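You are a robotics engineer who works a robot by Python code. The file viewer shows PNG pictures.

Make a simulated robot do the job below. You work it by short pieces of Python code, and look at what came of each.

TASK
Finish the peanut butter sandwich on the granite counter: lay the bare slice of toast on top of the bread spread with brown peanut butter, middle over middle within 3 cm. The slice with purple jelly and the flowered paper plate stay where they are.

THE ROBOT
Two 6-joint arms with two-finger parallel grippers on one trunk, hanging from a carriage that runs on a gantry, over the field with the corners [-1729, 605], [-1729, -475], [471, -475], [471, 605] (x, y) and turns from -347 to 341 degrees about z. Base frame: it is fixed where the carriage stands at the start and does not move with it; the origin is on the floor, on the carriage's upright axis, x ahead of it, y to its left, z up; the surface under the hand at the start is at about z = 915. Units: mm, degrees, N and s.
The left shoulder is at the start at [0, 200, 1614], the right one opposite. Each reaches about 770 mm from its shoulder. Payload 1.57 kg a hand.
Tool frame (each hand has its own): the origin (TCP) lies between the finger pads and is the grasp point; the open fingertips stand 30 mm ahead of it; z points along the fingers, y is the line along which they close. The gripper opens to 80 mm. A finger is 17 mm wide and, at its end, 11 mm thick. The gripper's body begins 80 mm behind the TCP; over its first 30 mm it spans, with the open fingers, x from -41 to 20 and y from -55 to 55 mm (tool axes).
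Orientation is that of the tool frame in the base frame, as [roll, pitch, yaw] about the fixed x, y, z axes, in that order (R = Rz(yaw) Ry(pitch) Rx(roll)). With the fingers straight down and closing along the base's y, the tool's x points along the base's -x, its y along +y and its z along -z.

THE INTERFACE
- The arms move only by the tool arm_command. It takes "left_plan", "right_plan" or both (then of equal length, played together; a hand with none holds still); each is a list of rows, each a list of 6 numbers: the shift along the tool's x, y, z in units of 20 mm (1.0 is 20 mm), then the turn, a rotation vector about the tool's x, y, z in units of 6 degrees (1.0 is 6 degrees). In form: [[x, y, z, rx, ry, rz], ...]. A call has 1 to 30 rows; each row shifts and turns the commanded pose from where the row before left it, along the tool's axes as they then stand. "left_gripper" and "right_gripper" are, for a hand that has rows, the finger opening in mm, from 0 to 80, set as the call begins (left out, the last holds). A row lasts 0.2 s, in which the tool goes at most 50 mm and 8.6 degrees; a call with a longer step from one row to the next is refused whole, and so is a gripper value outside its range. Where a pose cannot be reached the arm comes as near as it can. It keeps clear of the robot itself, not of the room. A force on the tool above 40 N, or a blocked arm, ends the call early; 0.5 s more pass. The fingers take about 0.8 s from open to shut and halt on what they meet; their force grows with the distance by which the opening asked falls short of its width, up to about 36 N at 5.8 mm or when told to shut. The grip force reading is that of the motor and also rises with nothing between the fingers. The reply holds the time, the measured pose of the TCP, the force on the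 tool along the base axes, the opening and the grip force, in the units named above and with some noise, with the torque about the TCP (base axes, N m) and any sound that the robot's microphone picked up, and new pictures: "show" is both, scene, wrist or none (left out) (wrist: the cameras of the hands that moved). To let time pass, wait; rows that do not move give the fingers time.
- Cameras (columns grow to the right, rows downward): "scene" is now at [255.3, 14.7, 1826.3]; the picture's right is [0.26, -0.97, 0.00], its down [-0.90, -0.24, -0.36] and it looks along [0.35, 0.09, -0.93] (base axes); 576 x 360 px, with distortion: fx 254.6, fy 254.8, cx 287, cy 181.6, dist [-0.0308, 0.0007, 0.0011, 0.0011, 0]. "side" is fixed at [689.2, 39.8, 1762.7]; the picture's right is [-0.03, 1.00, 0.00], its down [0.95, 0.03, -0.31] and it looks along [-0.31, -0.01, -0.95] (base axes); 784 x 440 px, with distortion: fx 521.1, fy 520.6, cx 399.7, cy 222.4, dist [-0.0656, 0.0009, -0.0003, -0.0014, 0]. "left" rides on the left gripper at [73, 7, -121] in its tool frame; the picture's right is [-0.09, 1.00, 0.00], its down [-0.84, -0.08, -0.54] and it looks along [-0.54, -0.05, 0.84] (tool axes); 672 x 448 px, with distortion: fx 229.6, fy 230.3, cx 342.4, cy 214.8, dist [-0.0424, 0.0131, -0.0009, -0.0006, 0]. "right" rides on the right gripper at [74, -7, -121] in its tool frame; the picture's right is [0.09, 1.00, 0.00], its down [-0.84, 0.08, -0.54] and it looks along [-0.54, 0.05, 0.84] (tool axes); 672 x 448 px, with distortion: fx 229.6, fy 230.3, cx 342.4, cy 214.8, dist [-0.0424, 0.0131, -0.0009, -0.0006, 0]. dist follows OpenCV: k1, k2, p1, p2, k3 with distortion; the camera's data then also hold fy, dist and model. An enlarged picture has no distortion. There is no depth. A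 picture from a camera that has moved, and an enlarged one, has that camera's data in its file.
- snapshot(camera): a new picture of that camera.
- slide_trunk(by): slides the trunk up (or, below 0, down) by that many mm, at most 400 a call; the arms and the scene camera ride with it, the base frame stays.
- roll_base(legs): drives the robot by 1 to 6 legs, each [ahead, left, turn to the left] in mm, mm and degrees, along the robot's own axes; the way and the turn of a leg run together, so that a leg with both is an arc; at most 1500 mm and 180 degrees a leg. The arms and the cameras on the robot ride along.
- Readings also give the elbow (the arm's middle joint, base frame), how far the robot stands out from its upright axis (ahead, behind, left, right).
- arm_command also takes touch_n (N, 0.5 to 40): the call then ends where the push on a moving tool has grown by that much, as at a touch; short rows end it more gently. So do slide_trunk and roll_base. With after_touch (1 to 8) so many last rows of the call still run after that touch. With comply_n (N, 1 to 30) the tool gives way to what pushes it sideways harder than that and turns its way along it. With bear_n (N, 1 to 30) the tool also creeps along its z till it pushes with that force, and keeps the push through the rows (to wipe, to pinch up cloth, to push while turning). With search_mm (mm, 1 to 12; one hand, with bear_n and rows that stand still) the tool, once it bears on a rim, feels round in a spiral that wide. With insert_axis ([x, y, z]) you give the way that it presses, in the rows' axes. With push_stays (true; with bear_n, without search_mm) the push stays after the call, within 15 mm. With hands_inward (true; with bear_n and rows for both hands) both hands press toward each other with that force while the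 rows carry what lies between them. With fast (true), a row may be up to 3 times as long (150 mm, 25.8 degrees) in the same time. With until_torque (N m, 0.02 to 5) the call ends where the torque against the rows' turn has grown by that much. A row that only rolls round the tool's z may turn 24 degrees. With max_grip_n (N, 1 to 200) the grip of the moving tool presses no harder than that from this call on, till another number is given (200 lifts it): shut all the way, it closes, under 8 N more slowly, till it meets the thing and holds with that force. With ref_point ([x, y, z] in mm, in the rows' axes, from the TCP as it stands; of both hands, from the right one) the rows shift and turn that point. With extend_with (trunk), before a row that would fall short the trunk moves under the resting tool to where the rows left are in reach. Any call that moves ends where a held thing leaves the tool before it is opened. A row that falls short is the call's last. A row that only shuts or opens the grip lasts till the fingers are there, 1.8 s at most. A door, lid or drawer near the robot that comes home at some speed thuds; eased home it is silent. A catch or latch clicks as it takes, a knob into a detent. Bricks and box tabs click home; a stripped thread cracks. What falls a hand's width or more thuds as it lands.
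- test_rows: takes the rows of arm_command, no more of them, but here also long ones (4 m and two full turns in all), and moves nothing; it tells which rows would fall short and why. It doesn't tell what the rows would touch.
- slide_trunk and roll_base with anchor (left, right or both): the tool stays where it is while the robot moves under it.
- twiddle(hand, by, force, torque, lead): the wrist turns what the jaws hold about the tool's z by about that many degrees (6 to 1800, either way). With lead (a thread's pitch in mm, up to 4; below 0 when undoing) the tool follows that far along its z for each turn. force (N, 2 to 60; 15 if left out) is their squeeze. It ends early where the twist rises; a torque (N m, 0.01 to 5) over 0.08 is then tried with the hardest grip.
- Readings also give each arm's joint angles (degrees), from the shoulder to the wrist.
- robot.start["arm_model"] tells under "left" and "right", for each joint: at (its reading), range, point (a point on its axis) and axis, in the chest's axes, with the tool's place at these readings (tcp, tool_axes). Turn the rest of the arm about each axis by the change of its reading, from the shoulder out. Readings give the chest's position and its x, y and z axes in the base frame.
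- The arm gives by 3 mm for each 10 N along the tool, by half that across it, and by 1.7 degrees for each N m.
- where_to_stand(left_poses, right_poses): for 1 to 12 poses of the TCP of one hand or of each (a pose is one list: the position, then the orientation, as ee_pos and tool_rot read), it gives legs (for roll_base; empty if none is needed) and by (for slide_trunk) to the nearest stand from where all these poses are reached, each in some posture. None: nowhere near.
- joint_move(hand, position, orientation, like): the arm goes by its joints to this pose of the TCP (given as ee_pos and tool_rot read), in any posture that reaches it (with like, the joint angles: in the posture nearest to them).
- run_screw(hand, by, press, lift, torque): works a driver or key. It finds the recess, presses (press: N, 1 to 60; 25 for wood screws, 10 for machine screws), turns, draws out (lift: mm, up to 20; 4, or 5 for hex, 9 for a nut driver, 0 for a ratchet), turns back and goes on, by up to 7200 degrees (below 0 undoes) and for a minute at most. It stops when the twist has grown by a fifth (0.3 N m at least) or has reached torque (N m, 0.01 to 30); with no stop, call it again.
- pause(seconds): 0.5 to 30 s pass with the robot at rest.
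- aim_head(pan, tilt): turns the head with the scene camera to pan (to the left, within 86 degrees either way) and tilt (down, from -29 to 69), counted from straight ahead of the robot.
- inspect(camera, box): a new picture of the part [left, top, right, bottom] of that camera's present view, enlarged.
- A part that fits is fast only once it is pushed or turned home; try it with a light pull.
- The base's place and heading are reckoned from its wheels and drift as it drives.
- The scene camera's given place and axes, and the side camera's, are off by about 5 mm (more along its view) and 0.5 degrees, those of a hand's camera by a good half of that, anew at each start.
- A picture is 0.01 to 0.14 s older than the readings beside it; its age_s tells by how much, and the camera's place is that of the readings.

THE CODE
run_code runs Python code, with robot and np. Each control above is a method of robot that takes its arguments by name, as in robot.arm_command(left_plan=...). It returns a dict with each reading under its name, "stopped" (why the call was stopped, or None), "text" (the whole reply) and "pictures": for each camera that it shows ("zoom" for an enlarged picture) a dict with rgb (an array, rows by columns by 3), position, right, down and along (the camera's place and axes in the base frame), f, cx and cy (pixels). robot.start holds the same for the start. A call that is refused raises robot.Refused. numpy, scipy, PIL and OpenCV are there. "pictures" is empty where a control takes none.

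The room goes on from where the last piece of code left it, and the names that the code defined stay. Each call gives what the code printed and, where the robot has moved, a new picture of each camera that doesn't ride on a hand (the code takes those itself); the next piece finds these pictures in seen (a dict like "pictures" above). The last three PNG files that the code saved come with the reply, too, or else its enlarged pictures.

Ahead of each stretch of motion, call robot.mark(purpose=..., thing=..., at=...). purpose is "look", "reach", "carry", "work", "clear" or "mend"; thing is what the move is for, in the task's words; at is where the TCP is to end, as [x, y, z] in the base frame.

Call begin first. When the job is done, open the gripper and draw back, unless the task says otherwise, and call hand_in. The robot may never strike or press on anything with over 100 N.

Request:
begin()

```text
The code runs in /workdir/runs/start0.
time: 0.0
left_ee_pos: [320.7, 199.4, 1000.2]
left_tool_rot: [180.0, 28.6, 180.0]
left_wrist_force: [-0.8, -0.1, -0.5]
left_ft_torque: [0.0, -0.04, -0.03]
left_finger_gap: 80.3
left_gripper_force: 0.0
left_joint angles: [0.0, -5.6, 0.0, 75.4, 0.0, -41.2, 0.0]
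left_elbow: [3.8, 200.0, 1309.5]
right_ee_pos: [372.6, -139.6, 999.6]
right_tool_rot: [179.9, 0.0, -180.0]
right_wrist_force: [0.5, 0.8, -0.4]
right_ft_torque: [0.04, -0.01, -0.02]
right_finger_gap: 80.0
right_gripper_force: 0.0
right_joint angles: [-9.1, 35.5, 0.0, 19.5, 0.0, -55.0, 9.1]
right_elbow: [202.0, -169.2, 1387.5]
trunk travel left (down, up): [-614.0, 22.0]
robot x, y, heading: [0.1, 2.6, -0.1]
stands out: [415.0, 94.0, 263.0, 272.0]
chest position: [0.1, -0.4, 1614.9]
chest axes: [[1.0, 0.0, 0.0], [0.0, 1.0, 0.0], [0.0, 0.0, 1.0]]
head pan, tilt: [14.9, 68.8]
at 0 s; pictures: scene, side
```

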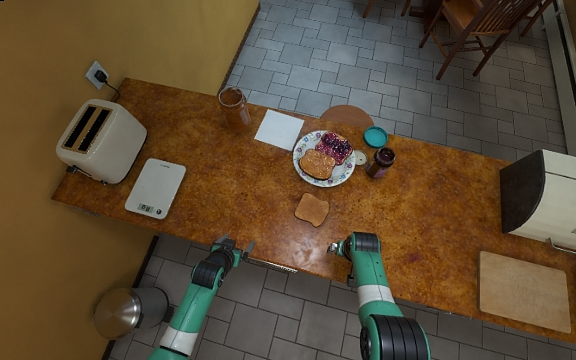

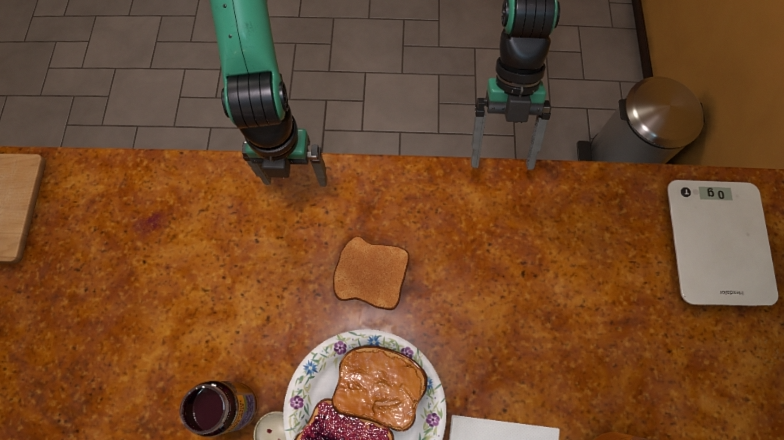

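```python
from PIL import Image
import cv2
print(robot.start.keys())
print(robot.start['arm_model'])
z1=robot.inspect(camera='side',box=[310,215,440,325])
z2=robot.inspect(camera='side',box=[280,320,450,440])
z3=robot.inspect(camera='scene',box=[275,120,375,235])
for z in (z1,z2,z3):
    p=z['pictures']['zoom']
    print({k:(v if k!='rgb' else v.shape) for k,v in p.items()})
```

```text
dict_keys(['stopped', 'text', 'time', 'left_ee_pos', 'left_tool_rot', 'left_wrist_force', 'left_ft_torque', 'left_finger_gap', 'left_gripper_force', 'left_joint angles', 'left_elbow', 'right_ee_pos', 'right_tool_rot', 'right_wrist_force', 'right_ft_torque', 'right_finger_gap', 'right_gripper_force', 'right_joint angles', 'right_elbow', 'trunk travel left (down, up)', 'robot x, y, heading', 'stands out', 'chest position', 'chest axes', 'head pan, tilt', 'pictures', 'arm_model'])
{'left': {'at': [-0.01, -5.59, 0.0, 75.43, -0.01, -41.19, 0.02], 'range': [[-107.0, 107.0], [-66.0, 124.0], [0.0, 0.0], [2.0, 147.0], [-164.0, 164.0], [-55.0, 115.0], [-172.0, 172.0]], 'point': [[0.0, 199.6, 95.2], [0.0, 199.6, 0.0], [-8.9, 199.6, -90.4], [3.7, 199.6, -304.7], [62.8, 199.6, -362.0], [212.9, 199.5, -417.1], [246.5, 199.5, -478.5]], 'axis': [[0.0, 0.0, 1.0], [-0.0002, -1.0, 0.0], [0.0, 0.0, 0.0], [-0.0002, -1.0, 0.0], [-0.9387, 0.0002, 0.3447], [-0.0003, -1.0, -0.0002], [-0.4795, 0.0, 0.8776]], 'slides': [False, False, False, False, False, False, False], 'tcp': [320.8, 199.5, -614.6], 'tool_axes': [[-0.8776, 0.0, -0.4795], [0.0, 1.0, 0.0], [0.4795, 0.0, -0.8776]]}, 'right': {'at': [-9.1, 35.5, 0.0, 19.51, 0.0, -55.0, 9.1], 'range': [[-107.0, 107.0], [-66.0, 124.0], [0.0, 0.0], [2.0, 147.0], [-164.0, 164.0], [-55.0, 115.0], [-172.0, 172.0]], 'point': [[0.0, -199.6, 95.2], [0.0, -199.6, 0.0], [52.1, -191.2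, -74.0], [200.5, -167.4, -227.2], [242.5, -160.7, -297.7], [371.8, -140.0, -389.4], [371.8, -140.0, -459.4]], 'axis': [[0.0, 0.0, -1.0], [0.1582, -0.9874, 0.0], [0.0, 0.0, 0.0], [0.1582, -0.9874, 0.0], [0.8089, 0.1296, -0.5735], [0.1582, -0.9874, 0.0], [0.0001, 0.0, -1.0]], 'slides': [False, False, False, False, False, False, False], 'tcp': [371.8, -140.0, -614.4], 'tool_axes': [[-1.0, 0.0, -0.0001], [0.0, 1.0, 0.0], [0.0001, 0.0, -1.0]]}}
{'position': array([ 689.2,   39.8, 1762.7]), 'right': array([-0.0321,  0.9995,  0.    ]), 'down': array([ 0.9505,  0.0306, -0.3093]), 'along': array([-0.3092, -0.0099, -0.951 ]), 'f': 2090.2, 'cx': 491.1, 'cy': 29.6, 'age_s': 0.11, 'rgb': (443, 784, 3)}
{'position': array([ 689.2,   39.8, 1762.7]), 'right': array([-0.0321,  0.9995,  0.    ]), 'down': array([ 0.9505,  0.0306, -0.3093]), 'along': array([-0.3092, -0.0099, -0.951 ]), 'f': 1874.5, 'cx': 518.2, 'cy': -352.3, 'age_s': 0.11, 'rgb': (443, 784, 3)}
{'position': array([ 255.3,   14.7, 1826.3]), 'right': array([ 0.2568, -0.9665,  0.    ]), 'down': array([-0.9008, -0.2393, -0.3624]), 'along': array([ 0.3502,  0.093 , -0.932 ]), 'f': 790.4, 'cx': 169.4, 'cy': 192.1, 'age_s': 0.081, 'rgb': (358, 576, 3)}
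at 0 s; pictures: 002_zoom.png, 003_zoom.png, 004_zoom.png
```

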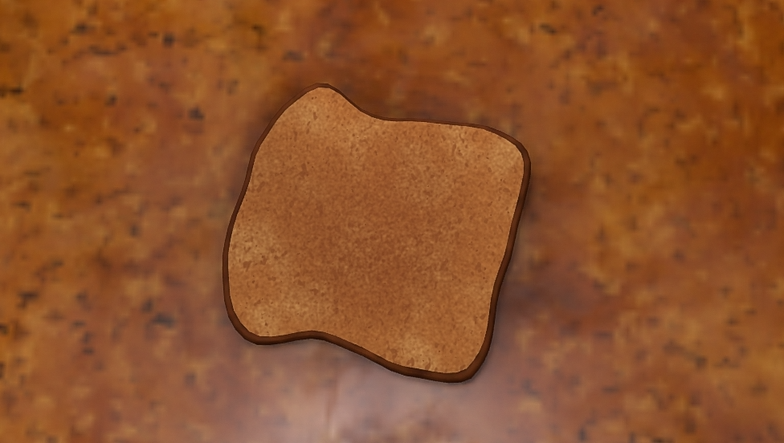

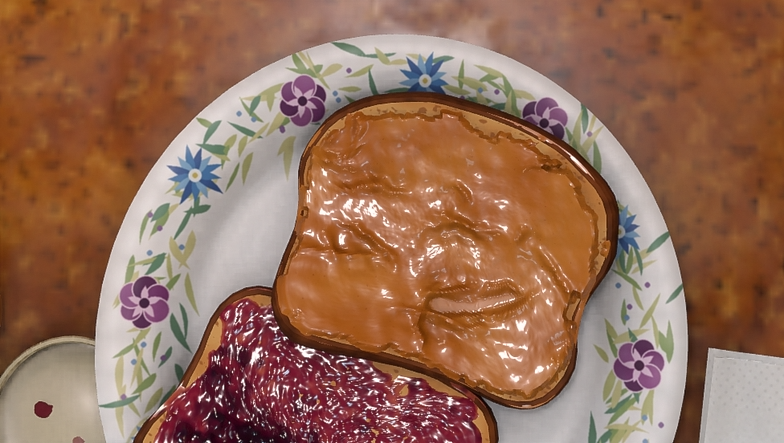

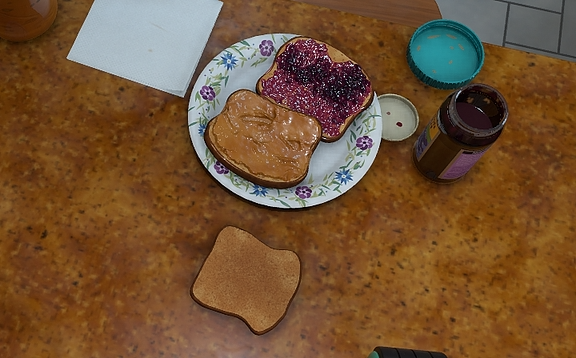

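```python
def ray(p,u,v):
    if 'dist' in p and p['dist'] is not None:
        K=np.array([[p['f'],0,p['cx']],[0,p.get('fy',p['f']),p['cy']],[0,0,1]])
        x,y=cv2.undistortPoints(np.array([[[u,v]]],float),K,np.array(p['dist'],float))[0,0]
    else:
        x=(u-p['cx'])/p['f'];y=(v-p['cy'])/p['f']
    d=np.array(p['along'])+x*np.array(p['right'])+y*np.array(p['down'])
    return np.array(p['position'],float),d/np.linalg.norm(d)
def onz(p,u,v,z):
    o,d=ray(p,u,v);return o+d*(z-o[2])/d[2]
def tri(*obs):
    A=np.zeros((3,3));b=np.zeros(3);R=[]
    for p,u,v in obs:
        o,d=ray(p,u,v);M=np.eye(3)-np.outer(d,d);A+=M;b+=M@o;R.append((o,M))
    X=np.linalg.solve(A,b)
    return X,[round(float(np.linalg.norm(M@(X-o))),1) for o,M in R]
def proj(p,X):
    d=np.array(X,float)-p['position'];z=d@p['along'];x=d@p['right']/z;y=d@p['down']/z
    if 'dist' in p and p['dist'] is not None:
        k1,k2,p1,p2,k3=p['dist'];r2=x*x+y*y;s=1+k1*r2+k2*r2*r2
        x,y=x*s+2*p1*x*y+p2*(r2+2*x*x),y*s+p1*(r2+2*y*y)+2*p2*x*y
    return np.array([p['cx']+p['f']*x,p['cy']+p.get('fy',p['f'])*y])
np.set_printoptions(precision=1,suppress=True)
P1,P2,P3=[z['pictures']['zoom'] for z in (z1,z2,z3)]
S0=robot.start['pictures']
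print({k:(v if k!='rgb' else v.shape) for k,v in S0['side'].items()})
P4=robot.inspect(camera='scene',box=[280,185,344,233])['pictures']['zoom']
P5=robot.inspect(camera='scene',box=[285,128,365,190])['pictures']['zoom']
r=robot.snapshot(camera='right');PR=r['pictures']['right']
l=robot.snapshot(camera='left');PL=l['pictures']['left']
def save(p,name,s=1):
    im=Image.fromarray(p['rgb'] if isinstance(p,dict) else p);im.resize((int(im.width*s),int(im.height*s)),Image.LANCZOS).save(name)
save(P4,'a.png',2);save(P5,'b.png',2);save(np.hstack([PL['rgb'],PR['rgb']]),'c.png')
for uv in [(50,148),(200,151),(400,156),(600,162),(780,168)]:
    print(onz(S0['side'],*uv,915))
for uv in [(52,198),(160,231),(300,270),(450,312)]:
    print(onz(S0['scene'],*uv,915))
```

```text
{'position': array([ 689.2,   39.8, 1762.7]), 'right': array([-0.,  1.,  0.]), 'down': array([ 1. ,  0. , -0.3]), 'along': array([-0.3, -0. , -1. ]), 'f': 521.1, 'cx': 399.7, 'cy': 222.4, 'fy': 520.6, 'dist': array([-0.1,  0. , -0. , -0. ,  0. ]), 'model': 'radial', 'age_s': 0.11, 'rgb': (440, 784, 3)}
[ 289.5 -620.8  915. ]
[ 289.3 -334.3  915. ]
[288.8  27.5 915. ]
[287.7 387.8 915. ]
[285.4 730.9 915. ]
[300.  965.9 915. ]
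[295.9 499.4 915. ]
[298.4 -19.4 915. ]
[ 294.7 -523.   915. ]
at 0 s; pictures: a.png, b.png, c.png
```

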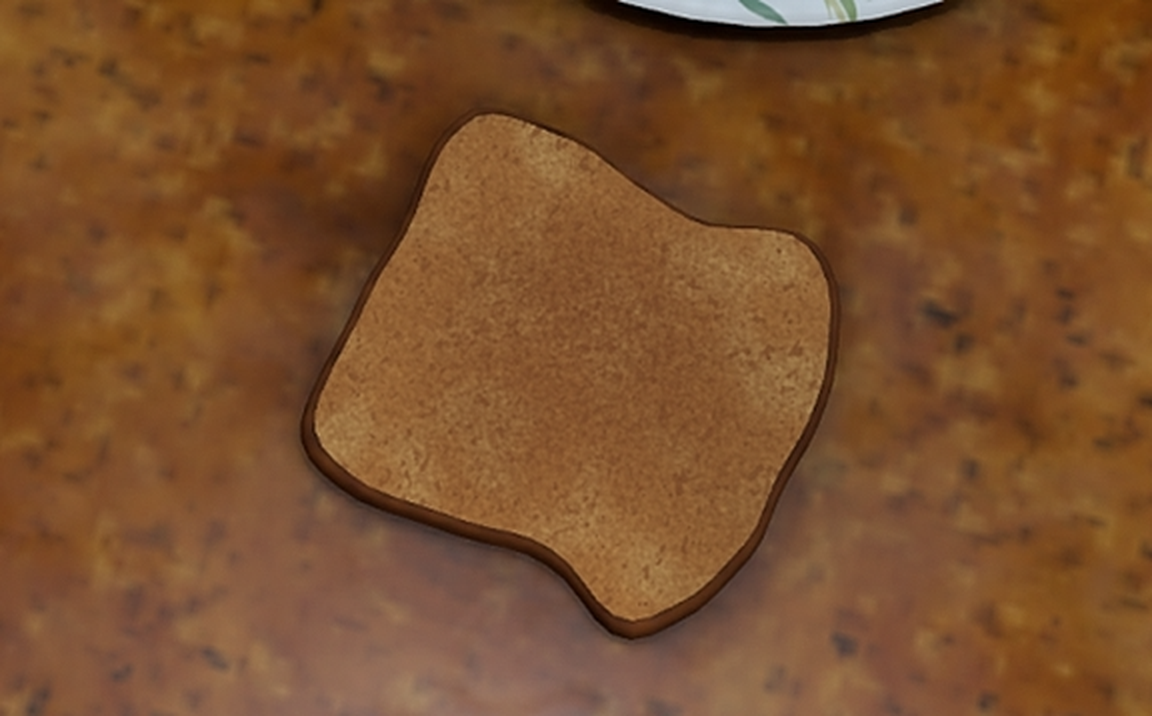

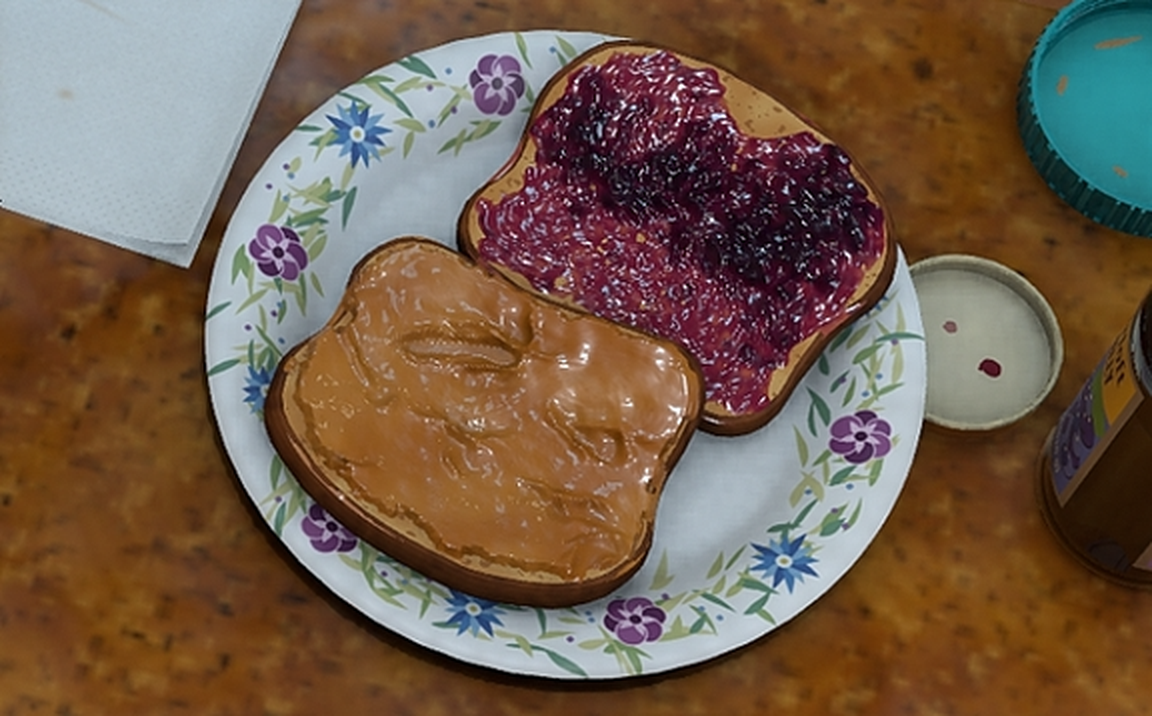

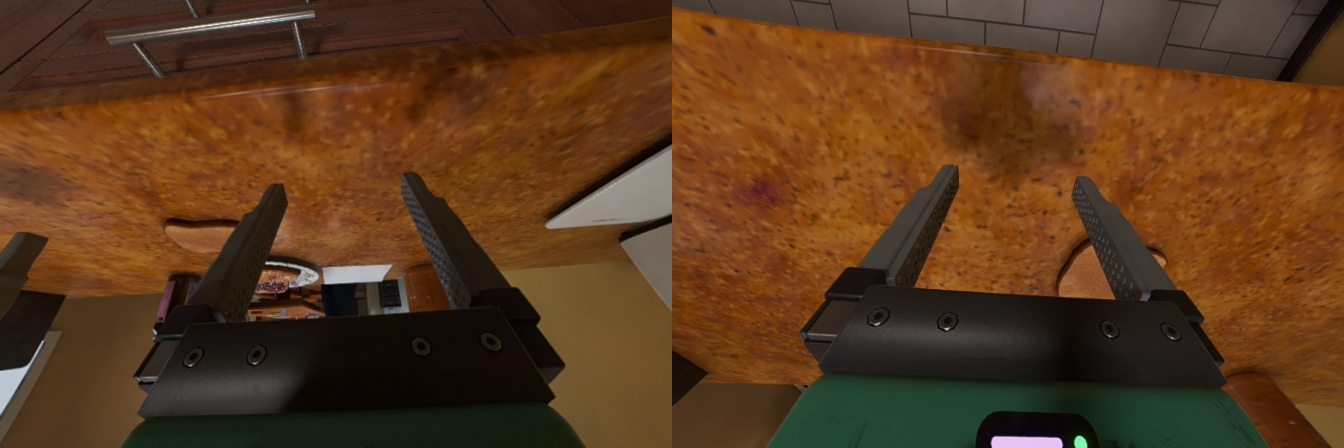

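```python
np.set_printoptions(precision=2,suppress=True)
print('toast')
for a,b in [((323,87),(630,620)),((381,119),(545,545)),((522,152),(316,435)),((462,372),(485,114)),((318,331),(702,224)),((250,334),(803,238))]:
    print(tri((P1,*a),(P4,b[0]/2,b[1]/2)))
print('plate flowers')
for a,b in [((302,100),(634,620)),((425,78),(472,607)),((195,175),(785,563)),((144,302),(859,436)),((638,365),(278,252))]:
    print(tri((P2,*a),(P5,b[0]/2,b[1]/2)))
print('lid drop',tri((P2,43,409),(P5,990/2,367/2)))
print('napkin',tri((P2,709,348),(P5,189/2,267/2)))
print('PB')
for a,b in [((432,305),(516,358)),((518,297),(408,347)),((530,402),(405,241)),((284,318),(690,365)),((345,112),(590,580)),((603,215),(283,385))]:
    print(tri((P2,*a),(P5,b[0]/2,b[1]/2)))
Q1=robot.inspect(camera='left',box=[140,190,340,320])['pictures']['zoom']
Q2=robot.inspect(camera='left',box=[90,0,390,150])['pictures']['zoom']
Q3=robot.inspect(camera='scene',box=[230,230,360,310])['pictures']['zoom']
```

```text
toast
(array([450.06, -36.55, 944.72]), [0.1, 0.1])
(array([462.48, -12.9 , 943.38]), [0.7, 0.7])
(array([474.39,  45.21, 943.09]), [0.2, 0.2])
(array([563.69,  24.57, 941.36]), [0.2, 0.2])
(array([549.51, -32.83, 942.15]), [0.1, 0.1])
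(array([551.81, -58.21, 944.08]), [1.2, 1.2])
plate flowers
(array([628.3 , -53.39, 943.34]), [0.9, 0.9])
(array([617.78,  -1.53, 946.83]), [0.6, 0.6])
(array([660.5 , -96.66, 943.2 ]), [0.6, 0.6])
(array([ 711.5, -112.7,  943.7]), [1.2, 1.2])
(array([729.45,  90.52, 942.09]), [0.3, 0.3])
lid drop (array([ 754.69, -152.81,  931.38]), [1.1, 1.1])
napkin (array([722.5 , 120.25, 929.86]), [0.2, 0.2])
PB
(array([708.93,   4.63, 946.11]), [0.4, 0.4])
(array([704.71,  40.14, 944.11]), [0.1, 0.1])
(array([744.85,  48.26, 941.92]), [1.8, 1.8])
(array([715.4 , -52.77, 957.64]), [1.3, 1.3])
(array([633.51, -35.01, 954.09]), [0.3, 0.3])
(array([671.53,  74.87, 962.38]), [0.9, 0.9])
at 0 s; pictures: 009_zoom.png, 010_zoom.png, 011_zoom.png
```

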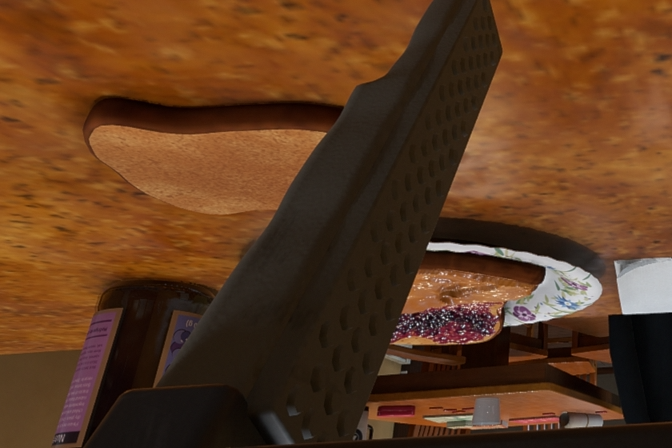

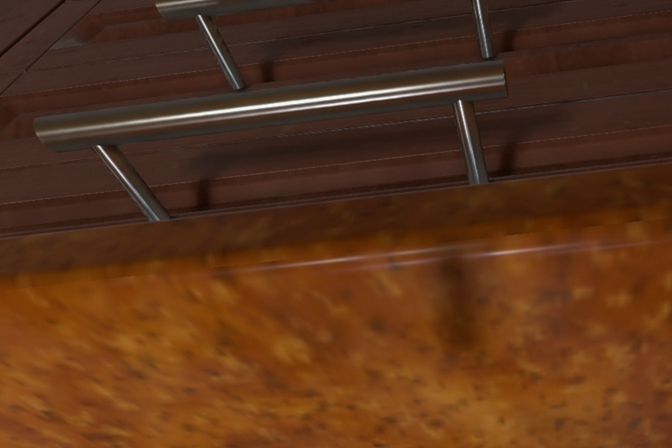

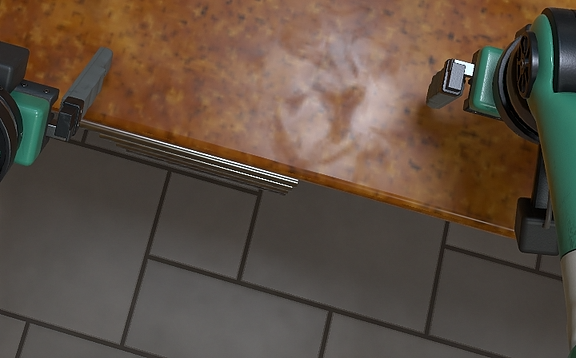

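```python
from scipy.spatial.transform import Rotation as Rot
from scipy.optimize import least_squares
def projN(p,X):
    d=np.asarray(X,float)-p['position'];z=d@p['along'];x=d@p['right']/z;y=d@p['down']/z
    if p.get('dist') is not None:
        k1,k2,p1,p2,k3=p['dist'];r2=x*x+y*y;s=1+k1*r2+k2*r2*r2
        x,y=x*s+2*p1*x*y+p2*(r2+2*x*x),y*s+p1*(r2+2*y*y)+2*p2*x*y
    return np.stack([p['cx']+p['f']*x,p['cy']+p.get('fy',p['f'])*y],-1)
def rect(p,x0,x1,y0,y1,z,res=1.0):
    xs=np.arange(x0,x1,res);ys=np.arange(y0,y1,res)
    X,Y=np.meshgrid(xs,ys,indexing='ij')
    uv=projN(p,np.stack([X,Y,np.full_like(X,z)],-1)).astype(np.float32)
    return cv2.remap(p['rgb'],uv[...,0],uv[...,1],cv2.INTER_LINEAR)
def zoom(c,b): return robot.inspect(camera=c,box=b)['pictures']['zoom']
V={'side':[zoom('side',[150,140,420,440]),zoom('side',[380,140,660,440])],
   'scene':[zoom('scene',[180,110,330,260]),zoom('scene',[290,140,450,290])],
   'left':[zoom('left',[100,60,560,300])],'right':[zoom('right',[100,30,600,330])]}
box=(280,780,-350,400)
ims=[]
for c in V:
    im=np.max([rect(p,*box,915.) for p in V[c]],0);ims.append(im)
save(np.vstack([np.hstack(ims[:2]),np.hstack(ims[2:])]),'a.png')
```

```text
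at 0 s; pictures: a.png
```

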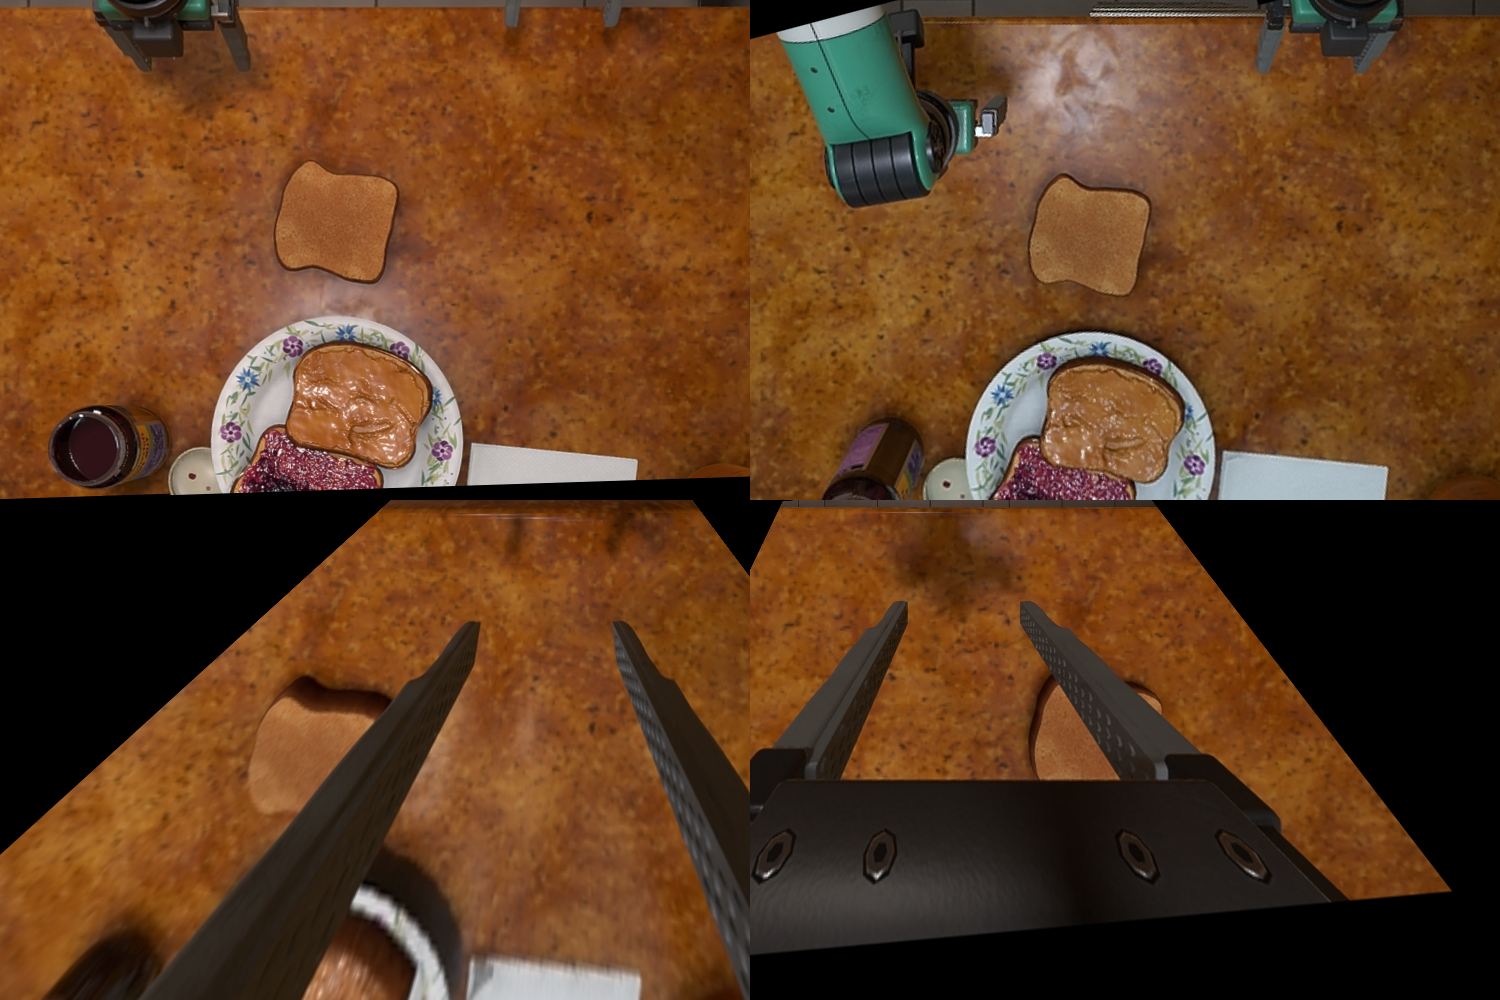

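```python
def hp(im):
    g=np.log(im.astype(np.float32)[...,:2].mean(2)+8)
    return cv2.GaussianBlur(g,(0,0),1.2)-cv2.GaussianBlur(g,(0,0),7)
def matches(pa,pb,box,z=915.,W=20,S=22,step=25,thr=0.65):
    A=rect(pa,*box,z);B=rect(pb,*box,z);a=hp(A);b=hp(B);out=[]
    def granite(P):
        P=P.astype(float);return ((P[...,0]>P[...,2]*1.5)&(P[...,0]>35)).mean()>0.98
    for i in range(W+S,a.shape[0]-W-S,step):
        for j in range(W+S,a.shape[1]-W-S,step):
            x=box[0]+i;y=box[2]+j
            if x<318: continue
            if 420<x<595 and -100<y<75: continue
            if x>575 and -330<y<150: continue
            if not granite(A[i-W:i+W+1,j-W:j+W+1]): continue
            m=cv2.matchTemplate(b[i-W-S:i+W+S+1,j-W-S:j+W+S+1],a[i-W:i+W+1,j-W:j+W+1],cv2.TM_CCOEFF_NORMED)
            k,l=np.unravel_index(m.argmax(),m.shape)
            if m[k,l]<thr or k in(0,2*S) or l in (0,2*S): continue
            dk=0.5*(m[k-1,l]-m[k+1,l])/(m[k-1,l]-2*m[k,l]+m[k+1,l]);dl=0.5*(m[k,l-1]-m[k,l+1])/(m[k,l-1]-2*m[k,l]+m[k,l+1])
            if not granite(B[i+k-S-W:i+k-S+W+1,j+l-S-W:j+l-S+W+1]): continue
            out.append((np.array([x,y,z]),np.array([x+k+dk-S,y+l+dl-S,z])))
    return out
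V['side']+= [zoom('side',[0,140,270,440]),zoom('side',[520,140,784,440])]
V['scene']+= [zoom('scene',[100,80,250,240]),zoom('scene',[370,140,510,320])]
box=(270,800,-620,620)
M=[]
names=list(V)
for ia,ca in enumerate(names):
    for cb in names[ia+1:]:
        n=0
        for pa in V[ca]:
            for pb in V[cb]:
                for A,B in matches(pa,pb,box):
                    M.append((ia,names.index(cb),pa['position'],A-pa['position'],pb['position'],B-pb['position']));n+=1
        print(ca,cb,n)
IA=np.array([m[0] for m in M]);IB=np.array([m[1] for m in M]);OA,DA,OB,DB=[np.array([m[k] for m in M]) for k in (2,3,4,5)]
sig=np.array([[4,4,7,.35,.35,.35]]*2+[[2.2,2.2,3,.2,.2,.2]]*2)
def res(v):
    z=v[0];c=v[1:].reshape(4,6);Rm=Rot.from_rotvec(c[:,3:],degrees=True).as_matrix()
    def hit(I,O,D):
        o=O+c[I,:3];d=np.einsum('nij,nj->ni',Rm[I],D);return (o+d*((z-o[:,2])/d[:,2])[:,None])[:,:2]
    return np.r_[((hit(IA,OA,DA)-hit(IB,OB,DB))/0.7).ravel(),(c/sig).ravel(),(z-915)/4]
s=least_squares(res,np.r_[915,np.zeros(24)],loss='soft_l1',f_scale=2)
print(s.x[0]);print(s.x[1:].reshape(4,6));print(np.std(s.fun[:-25])*.7, np.median(abs(s.fun[:-25]))*.7)
print(np.sqrt(np.diag(np.linalg.inv(s.jac.T@s.jac))))
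CAL=dict(zip(names,s.x[1:].reshape(4,6)));ZC=s.x[0]
def fix(p,c):
    q=dict(p);R=Rot.from_rotvec(CAL[c][3:],degrees=True).as_matrix()
    q['position']=p['position']+CAL[c][:3]
    for k in('right','down','along'):q[k]=R@p[k]
    return q
F1,F2,F4,F5=fix(P1,'side'),fix(P2,'side'),fix(P4,'scene'),fix(P5,'scene')
print('toast')
for a,b in [((323,87),(630,620)),((381,119),(545,545)),((522,152),(316,435)),((462,372),(485,114)),((318,331),(702,224)),((250,334),(803,238))]:
    print(tri((F1,*a),(F4,b[0]/2,b[1]/2)))
print('plate flowers')
for a,b in [((302,100),(634,620)),((425,78),(472,607)),((195,175),(785,563)),((144,302),(859,436)),((638,365),(278,252))]:
    print(tri((F2,*a),(F5,b[0]/2,b[1]/2)))
print('lid drop',tri((F2,43,409),(F5,990/2,367/2)))
print('napkin',tri((F2,709,348),(F5,189/2,267/2)))
G2=fix(zoom('side',[315,338,445,438]),'side');G5=fix(zoom('scene',[290,140,345,188]),'scene')
save(np.hstack([rect(p,610,770,-75,95,938.,0.22) for p in (G2,G5)]),'a.png')
```

```text
side scene 2496
side left 555
side right 304
scene left 368
scene right 141
left right 32
925.1011385499471
[[-17.98  -0.3  -24.26   0.13  -0.33  -0.07]
 [ -3.3    0.35 -16.15   0.02   0.27  -0.08]
 [  2.02  -7.33  -0.28   0.1   -0.16   0.04]
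 [  1.35   7.23   0.93   0.     0.06   0.05]]
0.5488745840102798 0.07395670014614097
[2.89 4.89 2.42 7.34 0.02 0.02 0.12 1.62 2.37 8.12 0.02 0.02 0.12 1.76
 3.08 2.08 0.   0.01 0.12 1.7  3.01 2.04 0.01 0.02 0.12]
toast
(array([441.06, -34.58, 933.92]), [1.4, 1.4])
(array([453.35, -11.24, 932.95]), [1.8, 1.8])
(array([465.16,  46.09, 933.1 ]), [1.0, 1.0])
(array([552.95,  25.62, 933.09]), [0.8, 0.8])
(array([538.96, -30.9 , 933.41]), [1.1, 1.1])
(array([541.19, -55.9 , 935.26]), [0.2, 0.2])
plate flowers
(array([616.22, -51.14, 935.84]), [0.4, 0.4])
(array([605.95,  -0.12, 939.42]), [0.5, 0.5])
(array([647.72, -93.7 , 935.96]), [0.9, 0.9])
(array([ 697.63, -109.45,  936.99]), [0.4, 0.4])
(array([715.3 ,  90.15, 936.44]), [0.4, 0.4])
lid drop (array([ 739.97, -148.94,  924.76]), [0.6, 0.6])
napkin (array([708.62, 119.4 , 924.11]), [0.8, 0.8])
at 0 s; pictures: a.png
```

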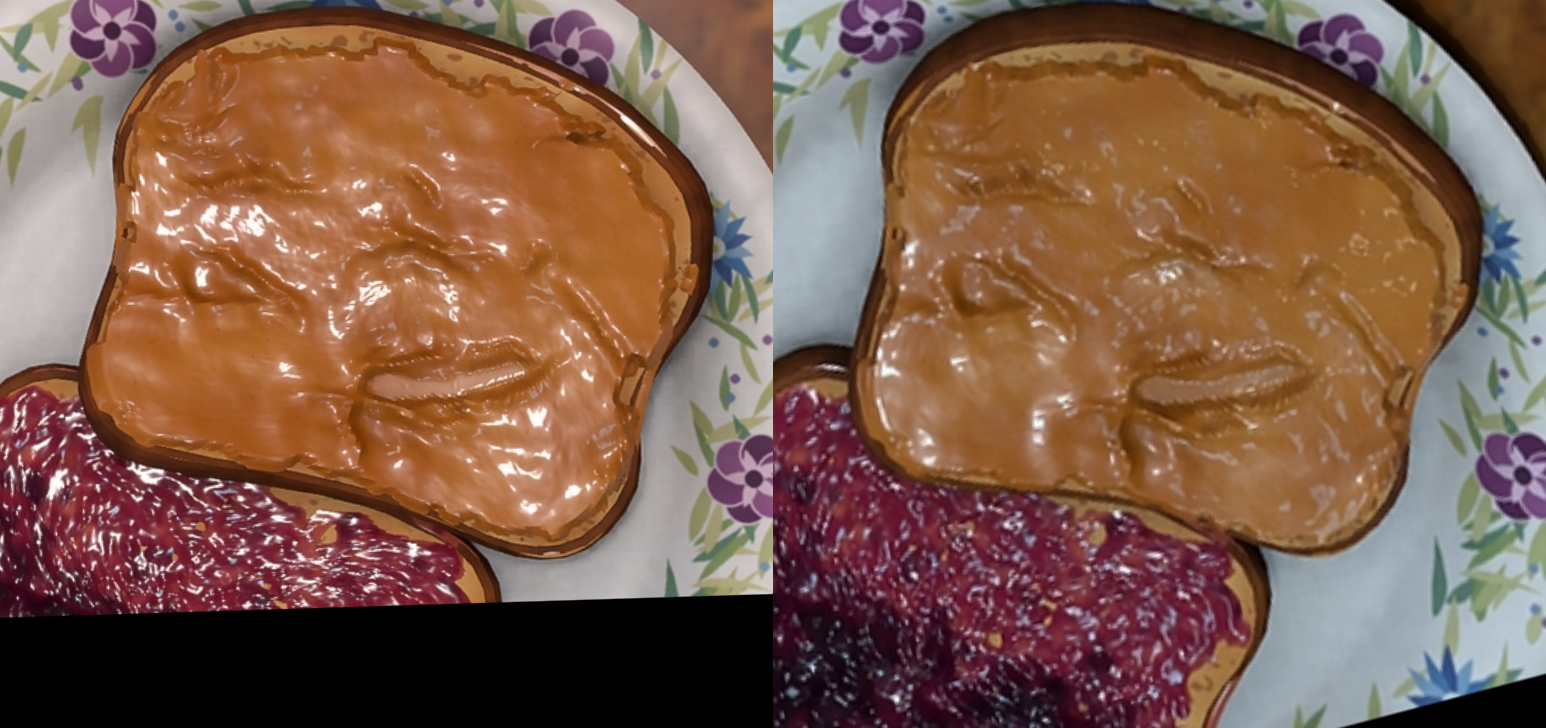

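```python
keep=np.linalg.norm(s.fun[:-25].reshape(-1,2),axis=1)*.7<1.0
def res(v):
    z=v[0];c=v[1:].reshape(4,6);Rm=Rot.from_rotvec(c[:,3:],degrees=True).as_matrix()
    def hit(I,O,D):
        o=O+c[I,:3];d=np.einsum('nij,nj->ni',Rm[I],D);return (o+d*((z-o[:,2])/d[:,2])[:,None])[:,:2]
    sc=(1762.7+c[0,2]-z)/847.7
    return np.r_[((hit(IA,OA,DA)-hit(IB,OB,DB))[keep]/0.7/sc).ravel(),(c/sig).ravel(),(z-915)/3]
s2=least_squares(res,np.r_[915,np.zeros(24)])
print(s2.x[0]);print(s2.x[1:].reshape(4,6));print(np.std(s2.fun[:-25])*.7)
print(np.sqrt(np.diag(np.linalg.inv(s2.jac.T@s2.jac))))
CAL=dict(zip(names,s2.x[1:].reshape(4,6)));ZC=s2.x[0]
F1,F2,F4,F5=fix(P1,'side'),fix(P2,'side'),fix(P4,'scene'),fix(P5,'scene')
print('toast')
for a,b in [((323,87),(630,620)),((381,119),(545,545)),((522,152),(316,435)),((462,372),(485,114)),((318,331),(702,224)),((250,334),(803,238))]:
    print(tri((F1,*a),(F4,b[0]/2,b[1]/2)))
print('plate flowers')
for a,b in [((302,100),(634,620)),((195,175),(785,563)),((144,302),(859,436)),((638,365),(278,252))]:
    print(tri((F2,*a),(F5,b[0]/2,b[1]/2)))
# PB features seen in the last rectified pair
H2=fix(zoom('side',[315,338,445,438]),'side');H5=fix(zoom('scene',[290,140,345,188]),'scene')
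PB=[]
for a,b in [((128,233),(897,234)),((573,138),(1345,160)),((632,383),(1401,386)),((388,44),(1160,62)),((690,268),(1461,286)),((372,388),(1143,390)),((484,76),(1254,97)),((421,187),(1190,196)),((463,525),(1234,522)),((655,0),(0,0))][:-1]:
    A=[610+a[1]*.22,-75+a[0]*.22,938];B=[610+b[1]*.22,-75+(b[0]-773)*.22,938]
    X,e=tri((H2,*projN(G2,A)),(H5,*projN(G5,B)));print('PB',X,e);PB.append(X)
A=[610+535*.22,-75+328*.22,938];B=[610+534*.22,-75+(1099-773)*.22,938];print('jelly',tri((H2,*projN(G2,A)),(H5,*projN(G5,B))))
PB=np.array(PB);co=np.linalg.lstsq(np.c_[PB[:,0]-690,PB[:,1]-10,np.ones(len(PB))],PB[:,2],rcond=None)[0];print(co*[57.3,57.3,1])
for z in np.arange(920,934,1.):
    a=hp(rect(F1,480,535,-50,25,z,.4));b=hp(rect(F4,480,535,-50,25,z,.4));print(z,round(np.corrcoef(a.ravel(),b.ravel())[0,1],2),end='; ')
def grid(im,x0,y0,res,step=20):
    im=im.copy()
    for x in range(int(np.ceil(x0/step))*step,int(x0+im.shape[0]*res),step):
        i=int((x-x0)/res);im[i]=im[i]*.5+[0,127,127];cv2.putText(im,str(x),(0,i-2),0,.4,(255,255,255))
    for y in range(int(np.ceil(y0/step))*step,int(y0+im.shape[1]*res),step):
        j=int((y-y0)/res);im[:,j]=im[:,j]*.5+[0,127,127];cv2.putText(im,str(y),(j+2,10),0,.4,(255,255,255))
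    return im
save(np.hstack([grid(rect(F1,430,590,-90,70,927,.22),430,-90,.22),grid(rect(H2,610,770,-70,90,939,.22),610,-70,.22)]),'a.png')
```

```text
916.6731959559122
[[-2.63 -0.19 -1.5   0.13 -0.34 -0.12]
 [-4.   -0.17  9.34  0.02  0.27 -0.12]
 [-0.39 -0.7  -3.12  0.1  -0.16 -0.  ]
 [ 2.4   0.8   0.    0.    0.06  0.  ]]
0.14456755323601975
[1.88 2.23 1.58 3.36 0.02 0.02 0.12 1.4  1.38 3.66 0.02 0.02 0.12 1.48
 1.6  1.65 0.   0.01 0.12 1.41 1.58 1.64 0.01 0.02 0.12]
toast
(array([447.59, -37.09, 925.83]), [1.4, 1.4])
(array([460.36, -12.86, 924.83]), [1.9, 1.9])
(array([472.68,  46.66, 924.99]), [1.1, 1.1])
(array([563.82,  25.32, 924.98]), [0.8, 0.8])
(array([549.24, -33.35, 925.31]), [1.2, 1.2])
(array([551.53, -59.31, 927.22]), [0.2, 0.2])
plate flowers
(array([629.44, -54.43, 927.84]), [0.4, 0.4])
(array([662.11, -98.65, 927.96]), [0.9, 0.9])
(array([ 713.92, -115.04,  929.03]), [0.4, 0.4])
(array([732.44,  92.19, 928.47]), [0.4, 0.4])
PB [676.2  -50.44 930.43] [0.5, 0.5]
PB [654.96  51.25 940.35] [0.3, 0.3]
PB [710.51  64.57 931.5 ] [0.5, 0.5]
PB [633.59   9.47 938.45] [0.3, 0.3]
PB [684.31  77.63 938.56] [0.4, 0.4]
PB [711.6    5.49 931.03] [0.3, 0.3]
PB [640.93  30.95 939.8 ] [0.5, 0.5]
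PB [665.85  16.52 934.24] [0.6, 0.6]
PB [743.04  26.22 928.66] [0.3, 0.3]
jelly (array([745.24,  -4.63, 929.6 ]), [0.3, 0.3])
[ -6.26   3.56 932.72]
920.0 -0.07; 921.0 -0.08; 922.0 -0.06; 923.0 0.04; 924.0 0.22; 925.0 0.42; 926.0 0.53; 927.0 0.47; 928.0 0.28; 929.0 0.09; 930.0 -0.01; 931.0 -0.03; 932.0 -0.04; 933.0 -0.03;
at 0 s; pictures: a.png
```

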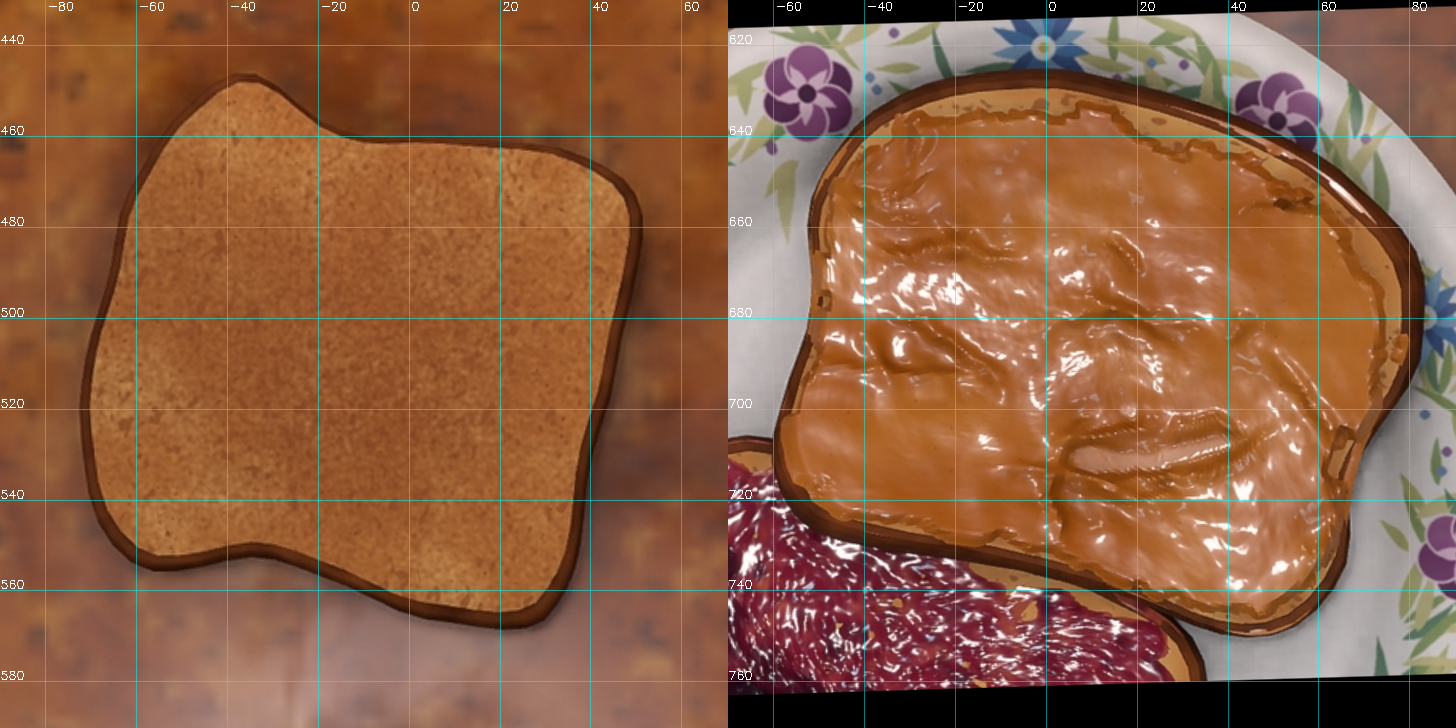

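```python
AM=robot.start['arm_model'];JI=[0,1,3,4,5,6]
def fk(h,q):
    m=AM[h];R=np.eye(3);t=np.zeros(3)
    for k,i in enumerate(JI):
        a=np.array(m['axis'][i]);p=np.array(m['point'][i]);r=cv2.Rodrigues(a/np.linalg.norm(a)*np.radians(q[k]-m['at'][i]))[0]
        t=t+R@(p-r@p);R=R@r
    return R@np.array(m['tcp'])+t,R@np.array(m['tool_axes']).T
def ik(h,p,R,chest,q0):
    lo,hi=np.array(AM[h]['range'])[JI].T
    def f(q):
        a,B=fk(h,q);return np.r_[a+chest-p,cv2.Rodrigues(B@R.T)[0].ravel()*200]
    r=least_squares(f,np.clip(q0,lo+.01,hi-.01),bounds=(lo,hi),max_nfev=40);return r.x,np.linalg.norm(r.fun)
def Rx(a):return Rot.from_euler('x',a,degrees=True).as_matrix()
def Ry(a):return Rot.from_euler('y',a,degrees=True).as_matrix()
def Rz(a):return Rot.from_euler('z',a,degrees=True).as_matrix()
DOWN=np.diag([-1.,1,-1])
TC=np.array([508,-12.5,915.]);PC=np.array([686,9,932.]);YAW=-12.
def hand(h,C,Ro,th,gap=0,hz=1.5):
    sg=1 if h=='left' else -1
    Rl=Rx(-sg*th)@Rz(-sg*90)@DOWN
    # inner tip edge against the crust
    e=np.array([0,sg*(56.5+gap),hz+17*np.sin(np.radians(th))])
    p=e-Rl@np.array([-8.5,0,30])
    return C+Ro@p,Ro@Rl
Ro0=Rz(YAW);Ro1=Rx(3.5)@Ry(6)@Rz(-14)
print(hand('left',TC,Ro0,8))
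# analytic: range of chest height for a pose
def okz(h,p,R,bx):
    w=p-225*R[:,2];sh=np.array([bx,199.6 if h=='left' else -199.6]);d=w[:2]-sh;r=np.linalg.norm(d);u=d/r
    cz=np.arange(1300,1760,1.);H=cz-w[2];D=np.hypot(r,H);L1,L2=304.7,237.5
    c=(D**2-L1**2-L2**2)/(2*L1*L2);ok=c<1;b=np.arccos(np.clip(c,-1,1))
    al=np.arctan2(r,H)-np.arctan2(L2*np.sin(b),L1+L2*np.cos(b));ph=al+b+np.radians(8.1)
    f=np.c_[np.sin(ph)*u[0],np.sin(ph)*u[1],-np.cos(ph)];ang=np.degrees(np.arccos(f@R[:,2]))
    ok&=ang<55
    return (cz[ok].min(),cz[ok].max()) if ok.any() else None
for th in (6,15):
  for bx in (150,200,250,300,350,400,450):
    print(th,bx)
    for h in('left','right'):
        print('   ',[okz(h,*hand(h,C,Ro,th),bx) for C,Ro in [(TC,Ro0),(TC+[50,5,33],Ro0),(PC+[0,0,15],Ro0),(PC+[0,0,15],Ro1),(PC,Ro1)]].__repr__().replace('np.float64',''))
L=[hand('left',C,Ro,8) for C,Ro in [(TC,Ro0),(TC+[50,5,33],Ro0),(PC+[0,0,15],Ro1),(PC,Ro1)]]
Rr=[hand('right',C,Ro,8) for C,Ro in [(TC,Ro0),(TC+[50,5,33],Ro0),(PC+[0,0,15],Ro1),(PC,Ro1)]]
def pose6(p,R):return [float(v) for v in np.r_[p,Rot.from_matrix(R).as_euler('xyz',degrees=True)]]
print(robot.where_to_stand(left_poses=[pose6(*a) for a in L],right_poses=[pose6(*a) for a in Rr])['text'])
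print(robot.where_to_stand(left_poses=[pose6(*a) for a in L[:1]],right_poses=[pose6(*a) for a in Rr[:1]])['text'])
a=zoom('left',[0,215,90,305]);b=zoom('side',[460,80,570,180]);c=zoom('right',[180,150,330,290])
```

```text
(array([522.37,  55.08, 947.39]), array([[ 0.21,  0.98, -0.03],
       [ 0.97, -0.21, -0.14],
       [-0.14, -0.  , -0.99]]))
6 150
    [None, None, None, None, None]
    [((1577.0), (1582.0)), None, None, None, None]
6 200
    [((1582.0), (1585.0)), None, None, None, None]
    [((1603.0), (1619.0)), ((1609.0), (1614.0)), None, None, None]
6 250
    [((1608.0), (1620.0)), ((1616.0), (1620.0)), None, None, None]
    [((1619.0), (1647.0)), ((1635.0), (1651.0)), None, None, None]
6 300
    [((1623.0), (1647.0)), ((1642.0), (1655.0)), None, None, None]
    [((1626.0), (1669.0)), ((1651.0), (1679.0)), ((1583.0), (1583.0)), None, None]
6 350
    [((1630.0), (1668.0)), ((1657.0), (1682.0)), ((1599.0), (1600.0)), None, None]
    [((1625.0), (1685.0)), ((1658.0), (1701.0)), ((1618.0), (1626.0)), ((1606.0), (1606.0)), ((1591.0), (1591.0))]
6 400
    [((1629.0), (1683.0)), ((1663.0), (1702.0)), ((1632.0), (1639.0)), None, None]
    [((1617.0), (1696.0)), ((1657.0), (1717.0)), ((1640.0), (1659.0)), ((1636.0), (1643.0)), ((1621.0), (1628.0))]
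6 450
    [((1623.0), (1693.0)), ((1662.0), (1717.0)), ((1652.0), (1670.0)), ((1648.0), (1650.0)), ((1633.0), (1635.0))]
    [((1608.0), (1702.0)), ((1651.0), (1728.0)), ((1652.0), (1685.0)), ((1655.0), (1672.0)), ((1640.0), (1657.0))]
15 150
    [None, None, None, None, None]
    [((1579.0), (1590.0)), ((1576.0), (1578.0)), None, None, None]
15 200
    [((1580.0), (1582.0)), None, None, None, None]
    [((1600.0), (1625.0)), ((1611.0), (1622.0)), None, None, None]
15 250
    [((1607.0), (1618.0)), ((1614.0), (1616.0)), None, None, None]
    [((1611.0), (1652.0)), ((1632.0), (1657.0)), None, None, None]
15 300
    [((1621.0), (1646.0)), ((1641.0), (1652.0)), None, None, None]
    [((1611.0), (1672.0)), ((1642.0), (1684.0)), ((1589.0), (1595.0)), None, None]
15 350
    [((1625.0), (1667.0)), ((1655.0), (1680.0)), None, None, None]
    [((1602.0), (1687.0)), ((1643.0), (1705.0)), ((1617.0), (1635.0)), ((1611.0), (1615.0)), ((1596.0), (1600.0))]
15 400
    [((1619.0), (1683.0)), ((1660.0), (1701.0)), ((1629.0), (1635.0)), None, None]
    [((1581.0), (1697.0)), ((1634.0), (1720.0)), ((1633.0), (1666.0)), ((1636.0), (1649.0)), ((1621.0), (1634.0))]
15 450
    [((1601.0), (1693.0)), ((1653.0), (1717.0)), ((1651.0), (1666.0)), ((1647.0), (1648.0)), ((1632.0), (1633.0))]
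    [((1549.0), (1703.0)), ((1613.0), (1730.0)), ((1639.0), (1690.0)), ((1649.0), (1676.0)), ((1634.0), (1661.0))]
legs: None
by: None
legs: None
by: None
at 0 s; pictures: scene, side, 028_zoom.png, 029_zoom.png, 030_zoom.png
```

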